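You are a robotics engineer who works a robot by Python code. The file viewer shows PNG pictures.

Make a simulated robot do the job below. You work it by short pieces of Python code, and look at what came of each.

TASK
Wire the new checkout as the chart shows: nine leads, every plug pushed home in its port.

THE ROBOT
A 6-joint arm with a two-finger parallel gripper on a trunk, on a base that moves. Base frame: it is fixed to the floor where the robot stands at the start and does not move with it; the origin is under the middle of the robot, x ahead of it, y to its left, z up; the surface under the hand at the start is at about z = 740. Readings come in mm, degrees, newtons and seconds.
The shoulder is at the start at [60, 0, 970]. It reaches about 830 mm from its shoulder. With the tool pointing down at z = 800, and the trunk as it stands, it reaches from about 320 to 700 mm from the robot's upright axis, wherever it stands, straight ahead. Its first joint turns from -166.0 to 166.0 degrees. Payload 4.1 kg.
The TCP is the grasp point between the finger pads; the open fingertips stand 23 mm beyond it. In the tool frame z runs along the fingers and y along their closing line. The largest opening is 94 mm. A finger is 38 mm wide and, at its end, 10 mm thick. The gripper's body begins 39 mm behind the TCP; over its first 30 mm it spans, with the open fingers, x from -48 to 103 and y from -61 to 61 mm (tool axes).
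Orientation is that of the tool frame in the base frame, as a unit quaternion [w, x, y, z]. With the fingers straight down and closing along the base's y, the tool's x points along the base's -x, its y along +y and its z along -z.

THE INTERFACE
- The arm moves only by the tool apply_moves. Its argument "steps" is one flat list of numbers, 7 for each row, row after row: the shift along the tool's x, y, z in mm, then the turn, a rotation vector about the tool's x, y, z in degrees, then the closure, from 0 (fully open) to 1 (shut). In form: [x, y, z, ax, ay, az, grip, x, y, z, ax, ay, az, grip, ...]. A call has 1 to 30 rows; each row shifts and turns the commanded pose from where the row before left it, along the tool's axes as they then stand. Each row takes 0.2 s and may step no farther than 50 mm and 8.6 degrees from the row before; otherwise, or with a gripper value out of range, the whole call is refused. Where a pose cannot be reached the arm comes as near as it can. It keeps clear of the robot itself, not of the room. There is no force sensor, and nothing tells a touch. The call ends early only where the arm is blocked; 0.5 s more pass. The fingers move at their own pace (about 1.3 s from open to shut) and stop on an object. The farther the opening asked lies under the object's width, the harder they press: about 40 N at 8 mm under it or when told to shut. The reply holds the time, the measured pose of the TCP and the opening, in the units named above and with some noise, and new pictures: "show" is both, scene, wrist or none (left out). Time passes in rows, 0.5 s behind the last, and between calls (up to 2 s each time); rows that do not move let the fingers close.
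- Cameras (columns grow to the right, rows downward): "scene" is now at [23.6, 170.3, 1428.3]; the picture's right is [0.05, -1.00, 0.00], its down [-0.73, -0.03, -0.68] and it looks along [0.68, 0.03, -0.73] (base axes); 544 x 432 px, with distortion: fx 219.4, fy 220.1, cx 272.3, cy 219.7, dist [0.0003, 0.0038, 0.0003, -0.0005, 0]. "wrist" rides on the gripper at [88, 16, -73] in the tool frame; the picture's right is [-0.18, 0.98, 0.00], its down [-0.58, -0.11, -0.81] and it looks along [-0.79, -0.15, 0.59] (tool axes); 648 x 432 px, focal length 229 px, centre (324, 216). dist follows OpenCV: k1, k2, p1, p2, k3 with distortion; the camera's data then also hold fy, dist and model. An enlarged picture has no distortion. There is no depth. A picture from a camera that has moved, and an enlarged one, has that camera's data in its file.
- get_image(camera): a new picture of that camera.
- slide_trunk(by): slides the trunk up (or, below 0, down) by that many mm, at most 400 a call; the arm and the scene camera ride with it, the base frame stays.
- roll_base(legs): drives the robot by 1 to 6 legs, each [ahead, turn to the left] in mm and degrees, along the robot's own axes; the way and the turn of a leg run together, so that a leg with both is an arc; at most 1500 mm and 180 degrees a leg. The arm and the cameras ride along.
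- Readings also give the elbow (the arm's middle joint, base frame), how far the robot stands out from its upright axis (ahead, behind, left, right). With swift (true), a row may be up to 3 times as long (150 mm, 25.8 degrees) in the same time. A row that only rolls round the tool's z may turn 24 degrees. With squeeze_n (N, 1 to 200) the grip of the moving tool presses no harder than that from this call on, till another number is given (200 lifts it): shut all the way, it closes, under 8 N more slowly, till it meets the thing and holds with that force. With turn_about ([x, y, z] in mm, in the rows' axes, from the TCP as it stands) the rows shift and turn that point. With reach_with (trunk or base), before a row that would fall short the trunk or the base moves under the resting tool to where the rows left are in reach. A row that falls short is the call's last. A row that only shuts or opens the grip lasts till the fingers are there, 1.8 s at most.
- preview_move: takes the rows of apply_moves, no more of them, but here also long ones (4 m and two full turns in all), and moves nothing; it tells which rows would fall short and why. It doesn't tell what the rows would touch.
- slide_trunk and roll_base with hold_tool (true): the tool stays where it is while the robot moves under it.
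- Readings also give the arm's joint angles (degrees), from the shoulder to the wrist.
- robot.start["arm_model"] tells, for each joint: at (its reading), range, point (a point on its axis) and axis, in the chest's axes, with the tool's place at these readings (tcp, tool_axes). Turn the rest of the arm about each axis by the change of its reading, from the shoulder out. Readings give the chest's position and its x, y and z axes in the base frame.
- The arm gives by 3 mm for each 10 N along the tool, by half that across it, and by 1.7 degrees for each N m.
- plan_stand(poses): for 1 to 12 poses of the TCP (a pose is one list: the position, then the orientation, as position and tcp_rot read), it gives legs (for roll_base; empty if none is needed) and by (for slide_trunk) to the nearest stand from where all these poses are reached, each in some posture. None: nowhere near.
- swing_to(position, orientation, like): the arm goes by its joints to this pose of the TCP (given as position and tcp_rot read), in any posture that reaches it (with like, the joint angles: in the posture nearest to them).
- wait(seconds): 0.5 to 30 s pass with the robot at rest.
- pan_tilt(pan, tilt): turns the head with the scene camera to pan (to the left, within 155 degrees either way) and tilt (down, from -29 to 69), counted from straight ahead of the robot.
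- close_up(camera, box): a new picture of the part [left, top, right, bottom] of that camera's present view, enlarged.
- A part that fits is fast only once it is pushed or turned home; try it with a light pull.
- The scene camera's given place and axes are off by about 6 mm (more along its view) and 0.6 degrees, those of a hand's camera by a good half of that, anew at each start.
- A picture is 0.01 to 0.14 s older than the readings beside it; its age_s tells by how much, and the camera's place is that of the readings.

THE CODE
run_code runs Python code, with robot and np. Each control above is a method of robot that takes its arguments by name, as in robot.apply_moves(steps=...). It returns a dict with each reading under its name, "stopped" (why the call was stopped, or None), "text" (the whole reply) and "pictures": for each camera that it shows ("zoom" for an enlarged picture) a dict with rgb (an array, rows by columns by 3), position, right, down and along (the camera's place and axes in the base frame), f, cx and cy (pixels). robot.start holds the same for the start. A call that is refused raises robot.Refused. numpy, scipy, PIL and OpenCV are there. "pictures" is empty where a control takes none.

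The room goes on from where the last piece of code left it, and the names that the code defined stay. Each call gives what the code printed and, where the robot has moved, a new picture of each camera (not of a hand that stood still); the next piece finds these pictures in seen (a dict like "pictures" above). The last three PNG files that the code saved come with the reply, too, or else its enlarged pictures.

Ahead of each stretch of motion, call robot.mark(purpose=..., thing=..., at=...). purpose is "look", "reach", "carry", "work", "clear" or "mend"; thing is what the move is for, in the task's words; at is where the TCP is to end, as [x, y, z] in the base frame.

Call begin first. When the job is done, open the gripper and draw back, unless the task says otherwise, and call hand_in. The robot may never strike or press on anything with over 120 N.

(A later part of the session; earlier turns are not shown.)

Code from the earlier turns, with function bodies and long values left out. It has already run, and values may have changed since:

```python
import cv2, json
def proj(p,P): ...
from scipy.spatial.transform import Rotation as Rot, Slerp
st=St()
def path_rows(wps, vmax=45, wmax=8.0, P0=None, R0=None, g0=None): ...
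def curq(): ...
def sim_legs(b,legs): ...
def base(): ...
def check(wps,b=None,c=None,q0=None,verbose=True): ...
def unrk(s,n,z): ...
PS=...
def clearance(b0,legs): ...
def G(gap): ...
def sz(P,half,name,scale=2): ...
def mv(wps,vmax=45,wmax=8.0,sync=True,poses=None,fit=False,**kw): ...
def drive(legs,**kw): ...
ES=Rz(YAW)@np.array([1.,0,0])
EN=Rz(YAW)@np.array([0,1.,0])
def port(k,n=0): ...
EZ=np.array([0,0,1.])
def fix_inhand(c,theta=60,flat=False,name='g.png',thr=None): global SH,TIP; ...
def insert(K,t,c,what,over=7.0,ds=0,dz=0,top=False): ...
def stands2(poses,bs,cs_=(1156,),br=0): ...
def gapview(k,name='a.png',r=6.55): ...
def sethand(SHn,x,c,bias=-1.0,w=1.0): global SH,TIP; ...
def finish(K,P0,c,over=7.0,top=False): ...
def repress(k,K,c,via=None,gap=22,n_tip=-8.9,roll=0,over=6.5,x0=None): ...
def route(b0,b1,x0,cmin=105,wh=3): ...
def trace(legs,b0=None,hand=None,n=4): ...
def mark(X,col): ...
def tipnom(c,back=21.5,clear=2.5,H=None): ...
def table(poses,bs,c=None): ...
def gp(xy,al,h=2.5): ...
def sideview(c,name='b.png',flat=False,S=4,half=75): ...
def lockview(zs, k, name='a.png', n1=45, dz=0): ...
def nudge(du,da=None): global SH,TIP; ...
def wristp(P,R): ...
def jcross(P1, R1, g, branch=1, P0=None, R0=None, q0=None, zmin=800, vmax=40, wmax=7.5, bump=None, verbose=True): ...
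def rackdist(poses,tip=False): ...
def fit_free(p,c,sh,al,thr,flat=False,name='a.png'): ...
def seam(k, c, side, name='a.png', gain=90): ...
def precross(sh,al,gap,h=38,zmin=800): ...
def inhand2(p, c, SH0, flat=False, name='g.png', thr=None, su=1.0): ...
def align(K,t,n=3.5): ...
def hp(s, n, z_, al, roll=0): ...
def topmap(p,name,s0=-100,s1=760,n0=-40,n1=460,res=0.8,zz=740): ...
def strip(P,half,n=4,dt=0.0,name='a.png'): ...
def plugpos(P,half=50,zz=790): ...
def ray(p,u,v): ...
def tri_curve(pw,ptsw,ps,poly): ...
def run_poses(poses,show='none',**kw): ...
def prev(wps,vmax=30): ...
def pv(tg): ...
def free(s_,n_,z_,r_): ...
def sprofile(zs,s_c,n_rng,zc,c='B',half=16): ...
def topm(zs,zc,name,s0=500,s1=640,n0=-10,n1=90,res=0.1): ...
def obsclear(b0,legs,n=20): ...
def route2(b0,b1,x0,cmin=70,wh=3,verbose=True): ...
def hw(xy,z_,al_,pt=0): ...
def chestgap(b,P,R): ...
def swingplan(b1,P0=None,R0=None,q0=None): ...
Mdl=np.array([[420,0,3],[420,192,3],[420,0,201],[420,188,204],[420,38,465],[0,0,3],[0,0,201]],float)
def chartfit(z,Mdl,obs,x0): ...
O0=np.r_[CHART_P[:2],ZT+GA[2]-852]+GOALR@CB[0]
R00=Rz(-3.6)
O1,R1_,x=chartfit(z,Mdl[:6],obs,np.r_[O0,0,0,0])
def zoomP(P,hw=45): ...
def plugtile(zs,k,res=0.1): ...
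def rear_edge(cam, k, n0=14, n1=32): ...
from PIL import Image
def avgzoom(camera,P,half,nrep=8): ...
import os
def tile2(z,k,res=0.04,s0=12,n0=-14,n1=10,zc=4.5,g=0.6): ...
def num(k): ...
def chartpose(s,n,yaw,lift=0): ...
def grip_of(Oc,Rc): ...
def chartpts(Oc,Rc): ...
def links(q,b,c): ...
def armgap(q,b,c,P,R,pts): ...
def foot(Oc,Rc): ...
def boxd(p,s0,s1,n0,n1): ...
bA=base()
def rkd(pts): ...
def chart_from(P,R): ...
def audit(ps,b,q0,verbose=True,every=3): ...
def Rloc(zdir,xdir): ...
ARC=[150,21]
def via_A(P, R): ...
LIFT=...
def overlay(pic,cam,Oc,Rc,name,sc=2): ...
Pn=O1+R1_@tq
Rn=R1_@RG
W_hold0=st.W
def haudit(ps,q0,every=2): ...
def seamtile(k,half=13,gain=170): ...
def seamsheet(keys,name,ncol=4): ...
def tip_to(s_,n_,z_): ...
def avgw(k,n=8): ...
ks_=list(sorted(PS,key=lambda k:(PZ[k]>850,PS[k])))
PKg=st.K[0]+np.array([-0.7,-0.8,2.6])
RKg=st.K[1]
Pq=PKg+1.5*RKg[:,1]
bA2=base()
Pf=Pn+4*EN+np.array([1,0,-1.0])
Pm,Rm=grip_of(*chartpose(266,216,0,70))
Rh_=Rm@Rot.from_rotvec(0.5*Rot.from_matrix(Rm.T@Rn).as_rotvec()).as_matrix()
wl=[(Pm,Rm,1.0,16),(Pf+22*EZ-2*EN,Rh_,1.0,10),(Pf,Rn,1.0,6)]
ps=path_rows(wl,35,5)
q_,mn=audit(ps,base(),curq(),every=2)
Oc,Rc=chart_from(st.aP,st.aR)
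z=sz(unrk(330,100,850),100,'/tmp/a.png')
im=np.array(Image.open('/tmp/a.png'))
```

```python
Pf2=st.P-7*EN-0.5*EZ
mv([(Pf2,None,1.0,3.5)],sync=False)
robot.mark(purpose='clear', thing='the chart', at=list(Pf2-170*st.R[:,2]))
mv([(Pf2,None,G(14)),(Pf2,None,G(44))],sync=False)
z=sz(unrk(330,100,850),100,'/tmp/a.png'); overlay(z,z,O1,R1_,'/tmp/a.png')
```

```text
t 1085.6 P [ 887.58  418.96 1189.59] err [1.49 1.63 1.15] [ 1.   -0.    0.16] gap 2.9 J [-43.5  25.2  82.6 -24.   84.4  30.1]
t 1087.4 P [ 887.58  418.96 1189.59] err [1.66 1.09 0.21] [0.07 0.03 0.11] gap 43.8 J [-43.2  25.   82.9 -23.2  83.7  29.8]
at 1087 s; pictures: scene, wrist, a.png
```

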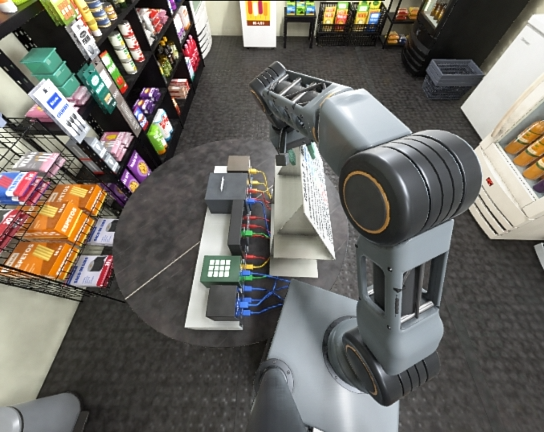

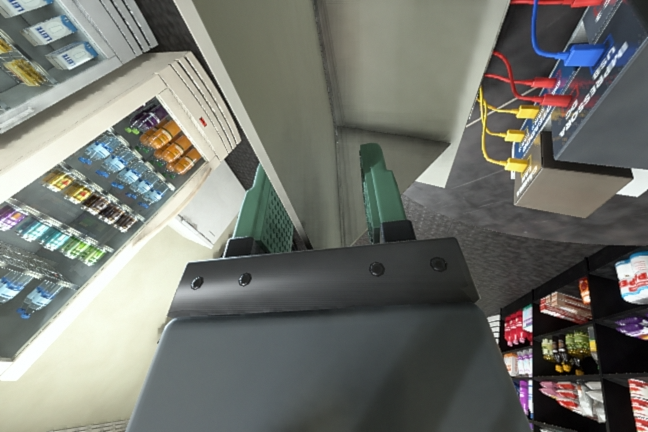

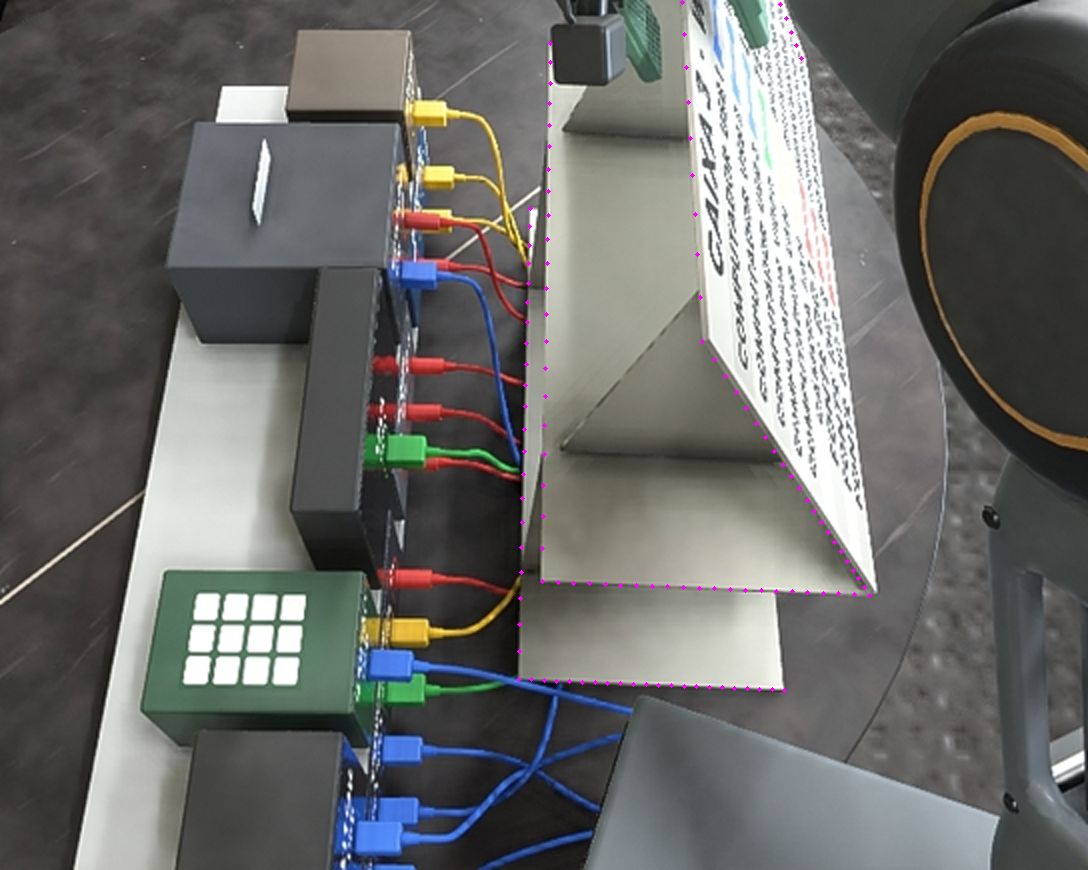

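```python
z=avgzoom('scene',unrk(400,150,900),72,4); z['rgb']=z['rgb'].astype(np.uint8)
big=cv2.resize(z['rgb'],None,fx=3,fy=3,interpolation=cv2.INTER_CUBIC)
for X in Mdl@R1_.T+O1:
    u,v=proj(z,X); cv2.circle(big,(int(u*3),int(v*3)),2,(255,0,255),-1); print(round(u*3),round(v*3))
for k in PS:
    u,v=proj(z,port(k,25.4)+[0,0,6]); cv2.circle(big,(int(u*3),int(v*3)),2,(0,255,255),-1)
Image.fromarray(big).save('/tmp/a.png'); os.remove('/tmp/tmpz.png')
V=np.vstack([Mdl,[[0,192,3],[0,188,204],[0,38,465]]])
print(np.linalg.norm((V@R1_.T+O1)-(V@R00.T+O0),axis=1).round(1)); print(((V@R1_.T+O1)-(V@R00.T+O0)).round(1))
```

```text
604 1032
1159 1055
654 829
1336 856
988 328
629 51
672 -294
[16.9  1.6 23.3 16.3 39.7 18.4 25.1  3.2 17.7 41.2]
[[-0.2  0.8 16.9]
 [ 0.2  0.1  1.5]
 [ 1.5 16.6 16.3]
 [ 1.9 16.2  1.2]
 [ 3.8 37.5 12.4]
 [-0.1  2.  18.3]
 [ 1.5 17.8 17.7]
 [ 0.3  1.3  2.9]
 [ 2.  17.4  2.6]
 [ 3.9 38.7 13.8]]
at 1087 s; pictures: a.png
```

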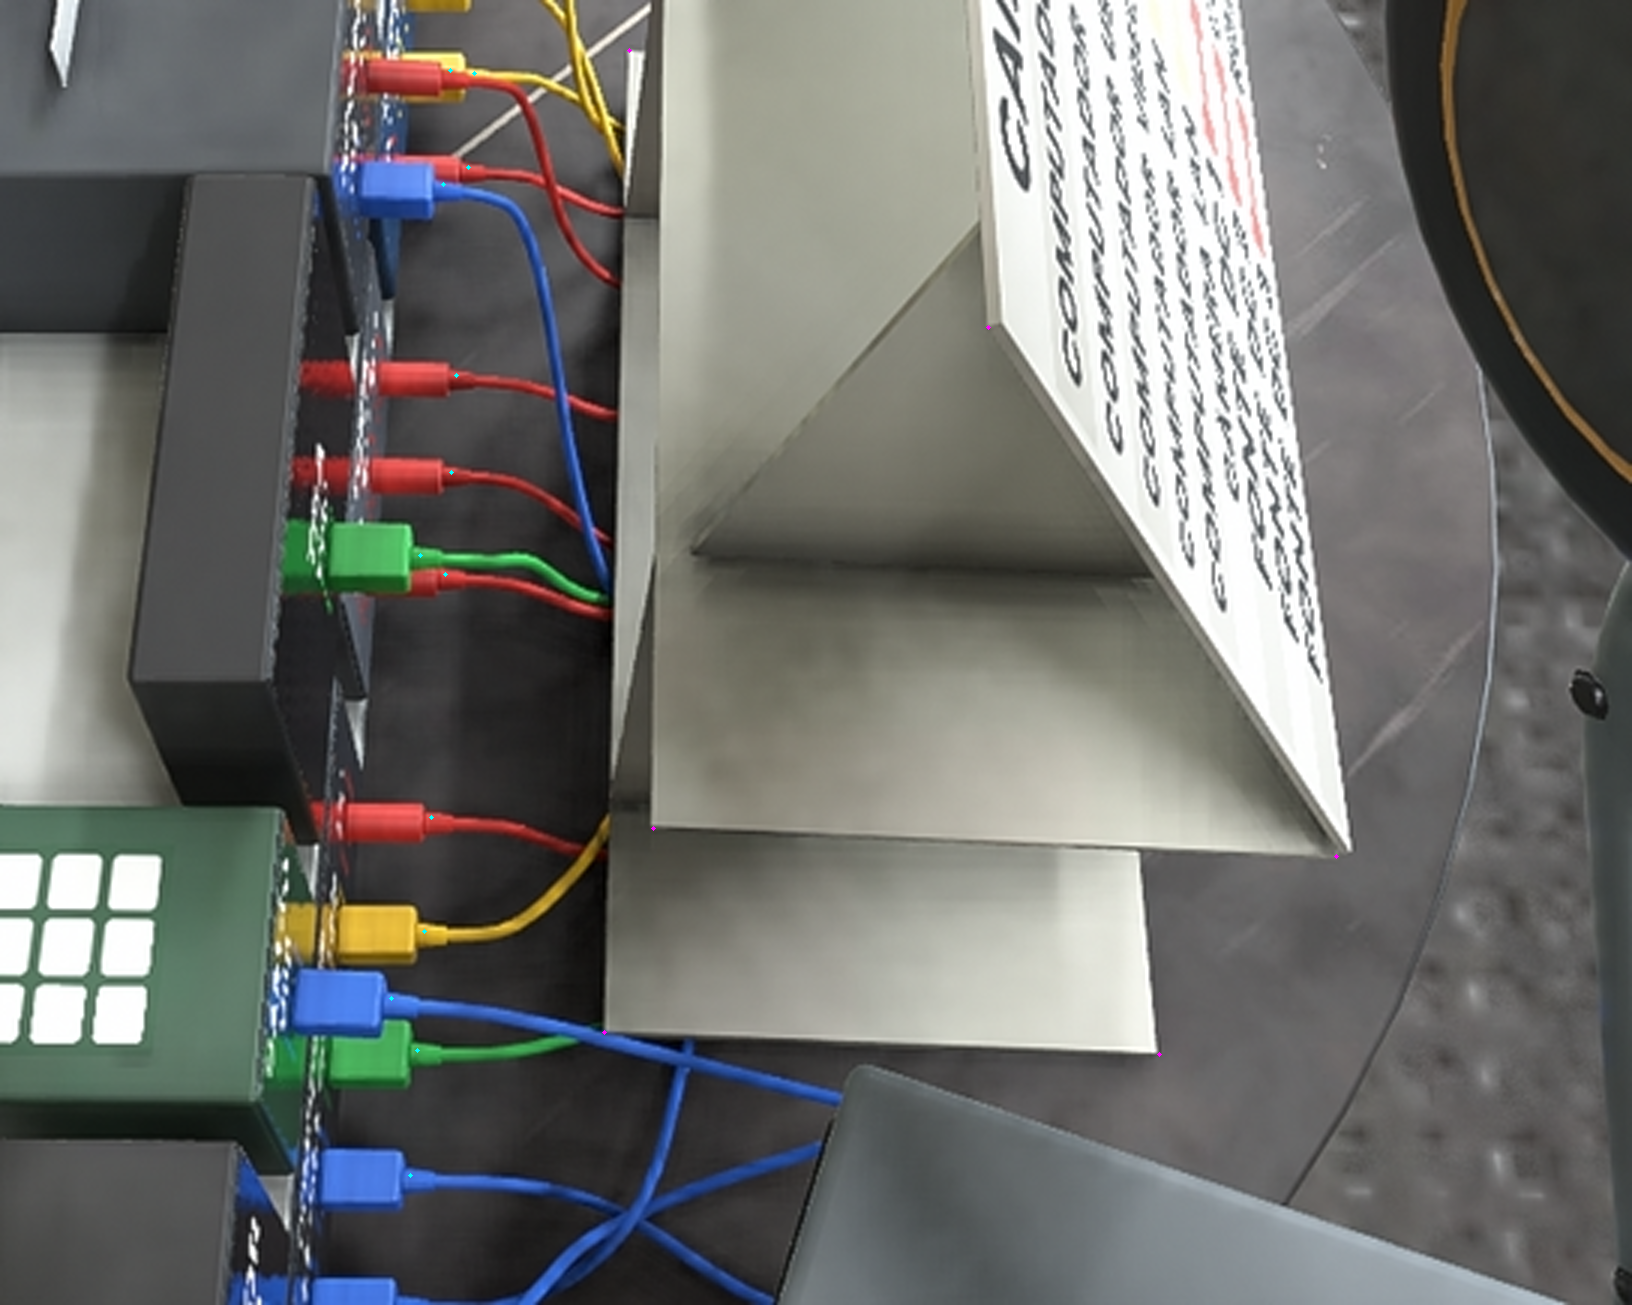

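```python
zt=st.R[:,2].copy(); Pend=np.array([945,315,1308.])
robot.mark(purpose='clear', thing='the chart', at=list(Pend))
wl=[(st.P-70*zt-4*st.R[:,1],None,G(70),22),(Pend,None,0.0,35)]
check(wl); mv(wl,sync=False)
T_=[]
for k in ('R_LAN2','R_LAN1','R_DC','F_DC3','I_DC','I_USB','CAM'):
    zq=avgzoom('wrist',port(k,5),54,6); zq['position']=zq['position']+7*ES+4.5*EN
    T_.append(tile2(zq,k,res=0.1,s0=11.4,n0=-10,n1=40,zc=0,g=0.7))
Image.fromarray(np.hstack(T_)).save('/tmp/b.png')
T_=[]
for k in ks_:
    z=avgzoom('scene',port(k,10),45,4); z['rgb']=np.clip((z['rgb']/255)**0.7*255,0,255).astype(np.uint8)
    z['position']=z['position']+3*EN
    T_.append(cv2.resize(plugtile(z,k,0.1),None,fx=0.5,fy=0.75,interpolation=cv2.INTER_AREA))
Image.fromarray(np.vstack([np.hstack(T_[:9]),np.hstack(T_[9:])])).save('/tmp/c.png')
os.remove('/tmp/tmpz.png')
z=sz(unrk(330,100,850),110,'/tmp/a.png'); overlay(z,z,O1,R1_,'/tmp/a.png')
```

```text
margin 8 err 0.0 maxjump 4 minJ5 87 [-57.07  23.73  64.53 -20.59 107.09  35.46]
t 1089.7 P [ 945.  315. 1308.] err [1.   0.19 1.64] [-0.01  0.13  0.19] gap 93.8 J [-57.   23.9  64.  -20.8 107.2  35.1]
at 1090 s; pictures: scene, wrist, b.png, c.png, a.png
```

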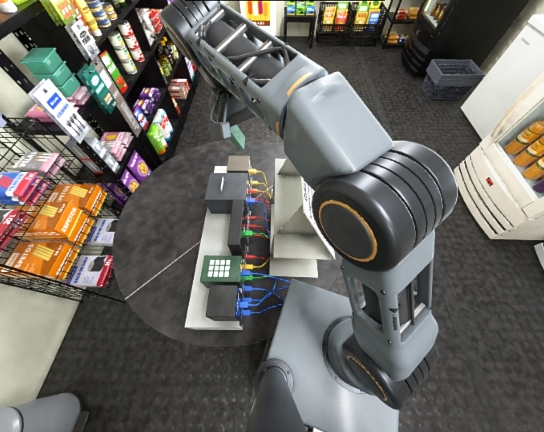

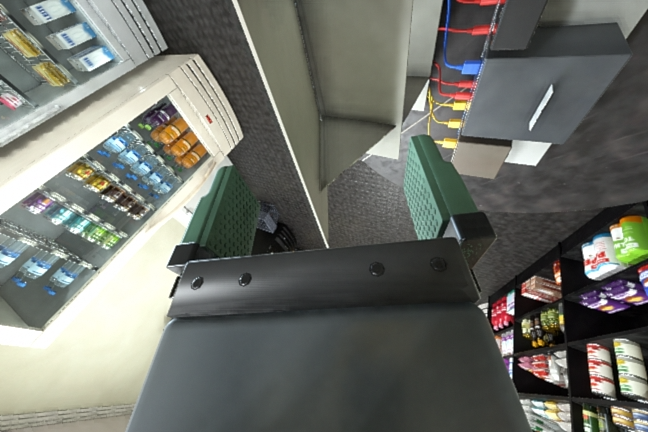

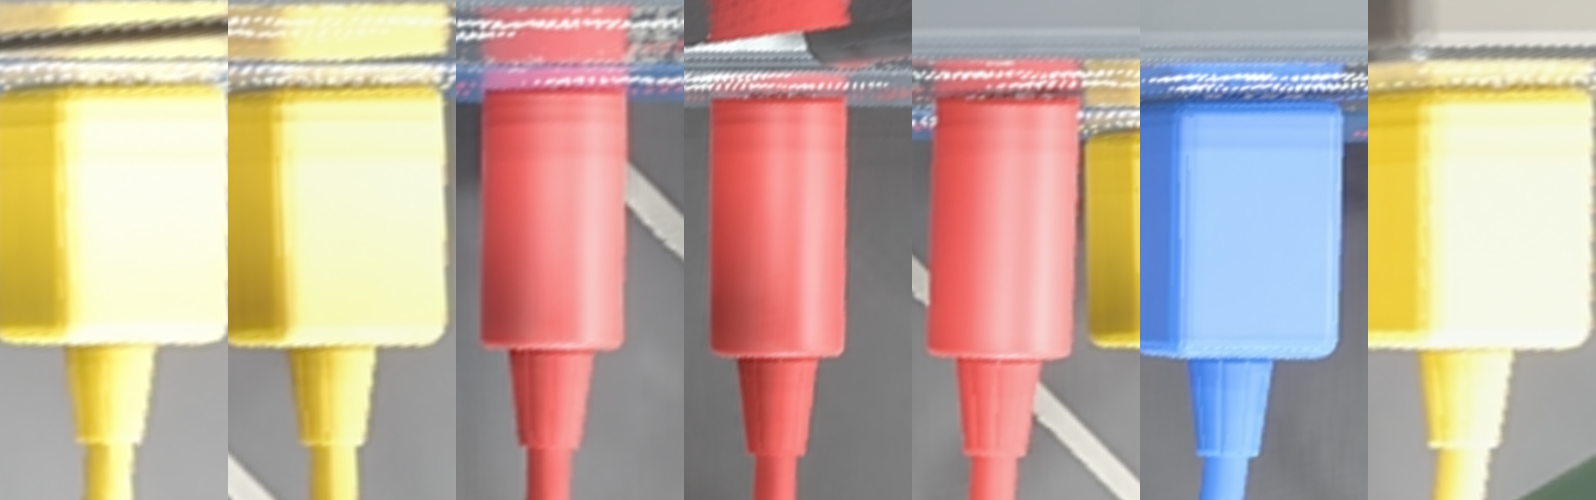

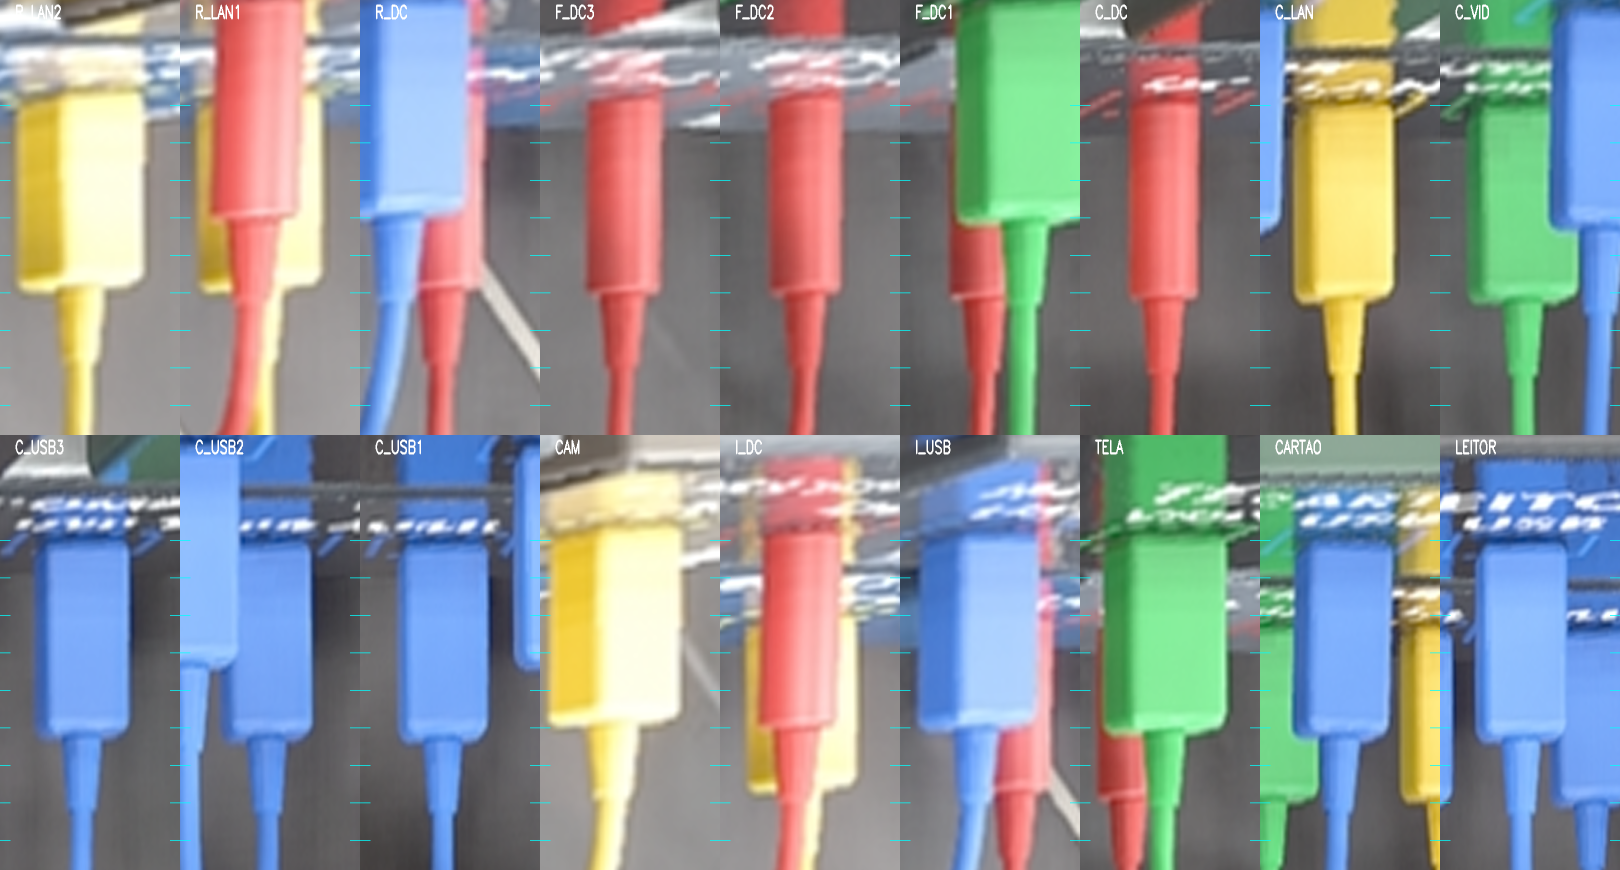

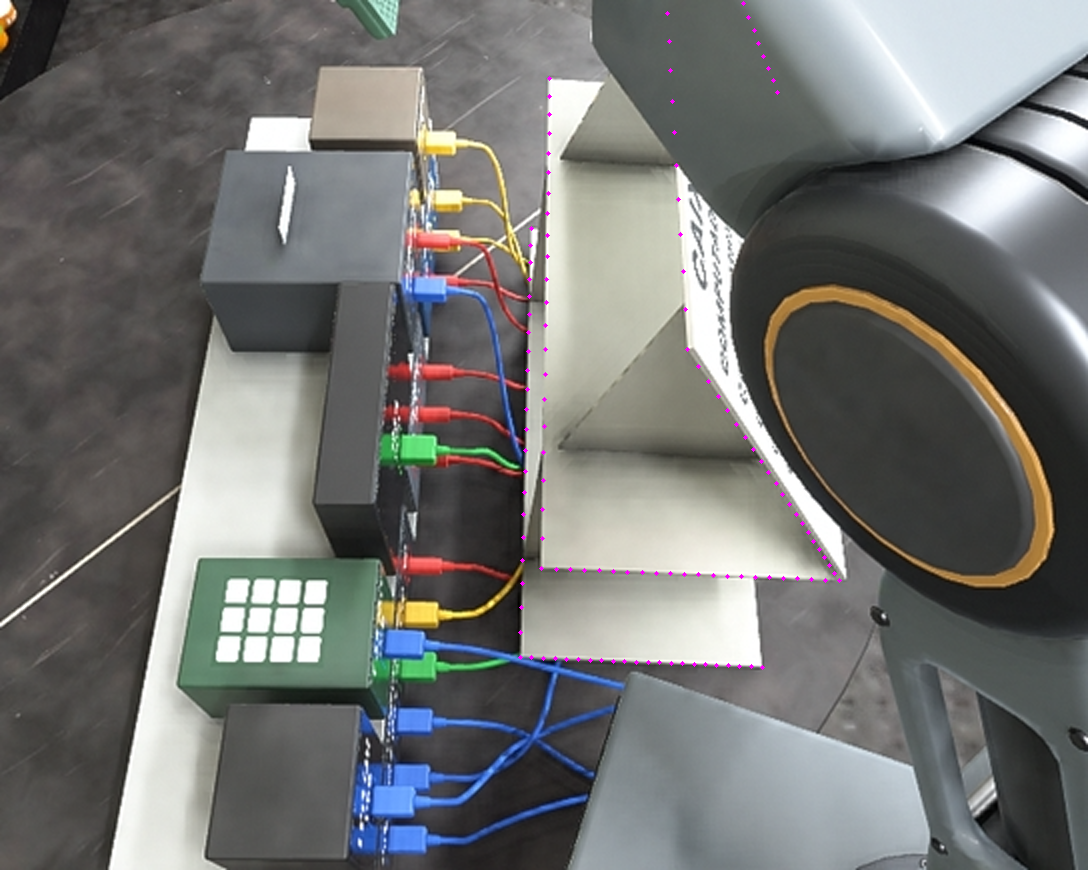

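Request:
hand_in()

```text
Handed in.
```

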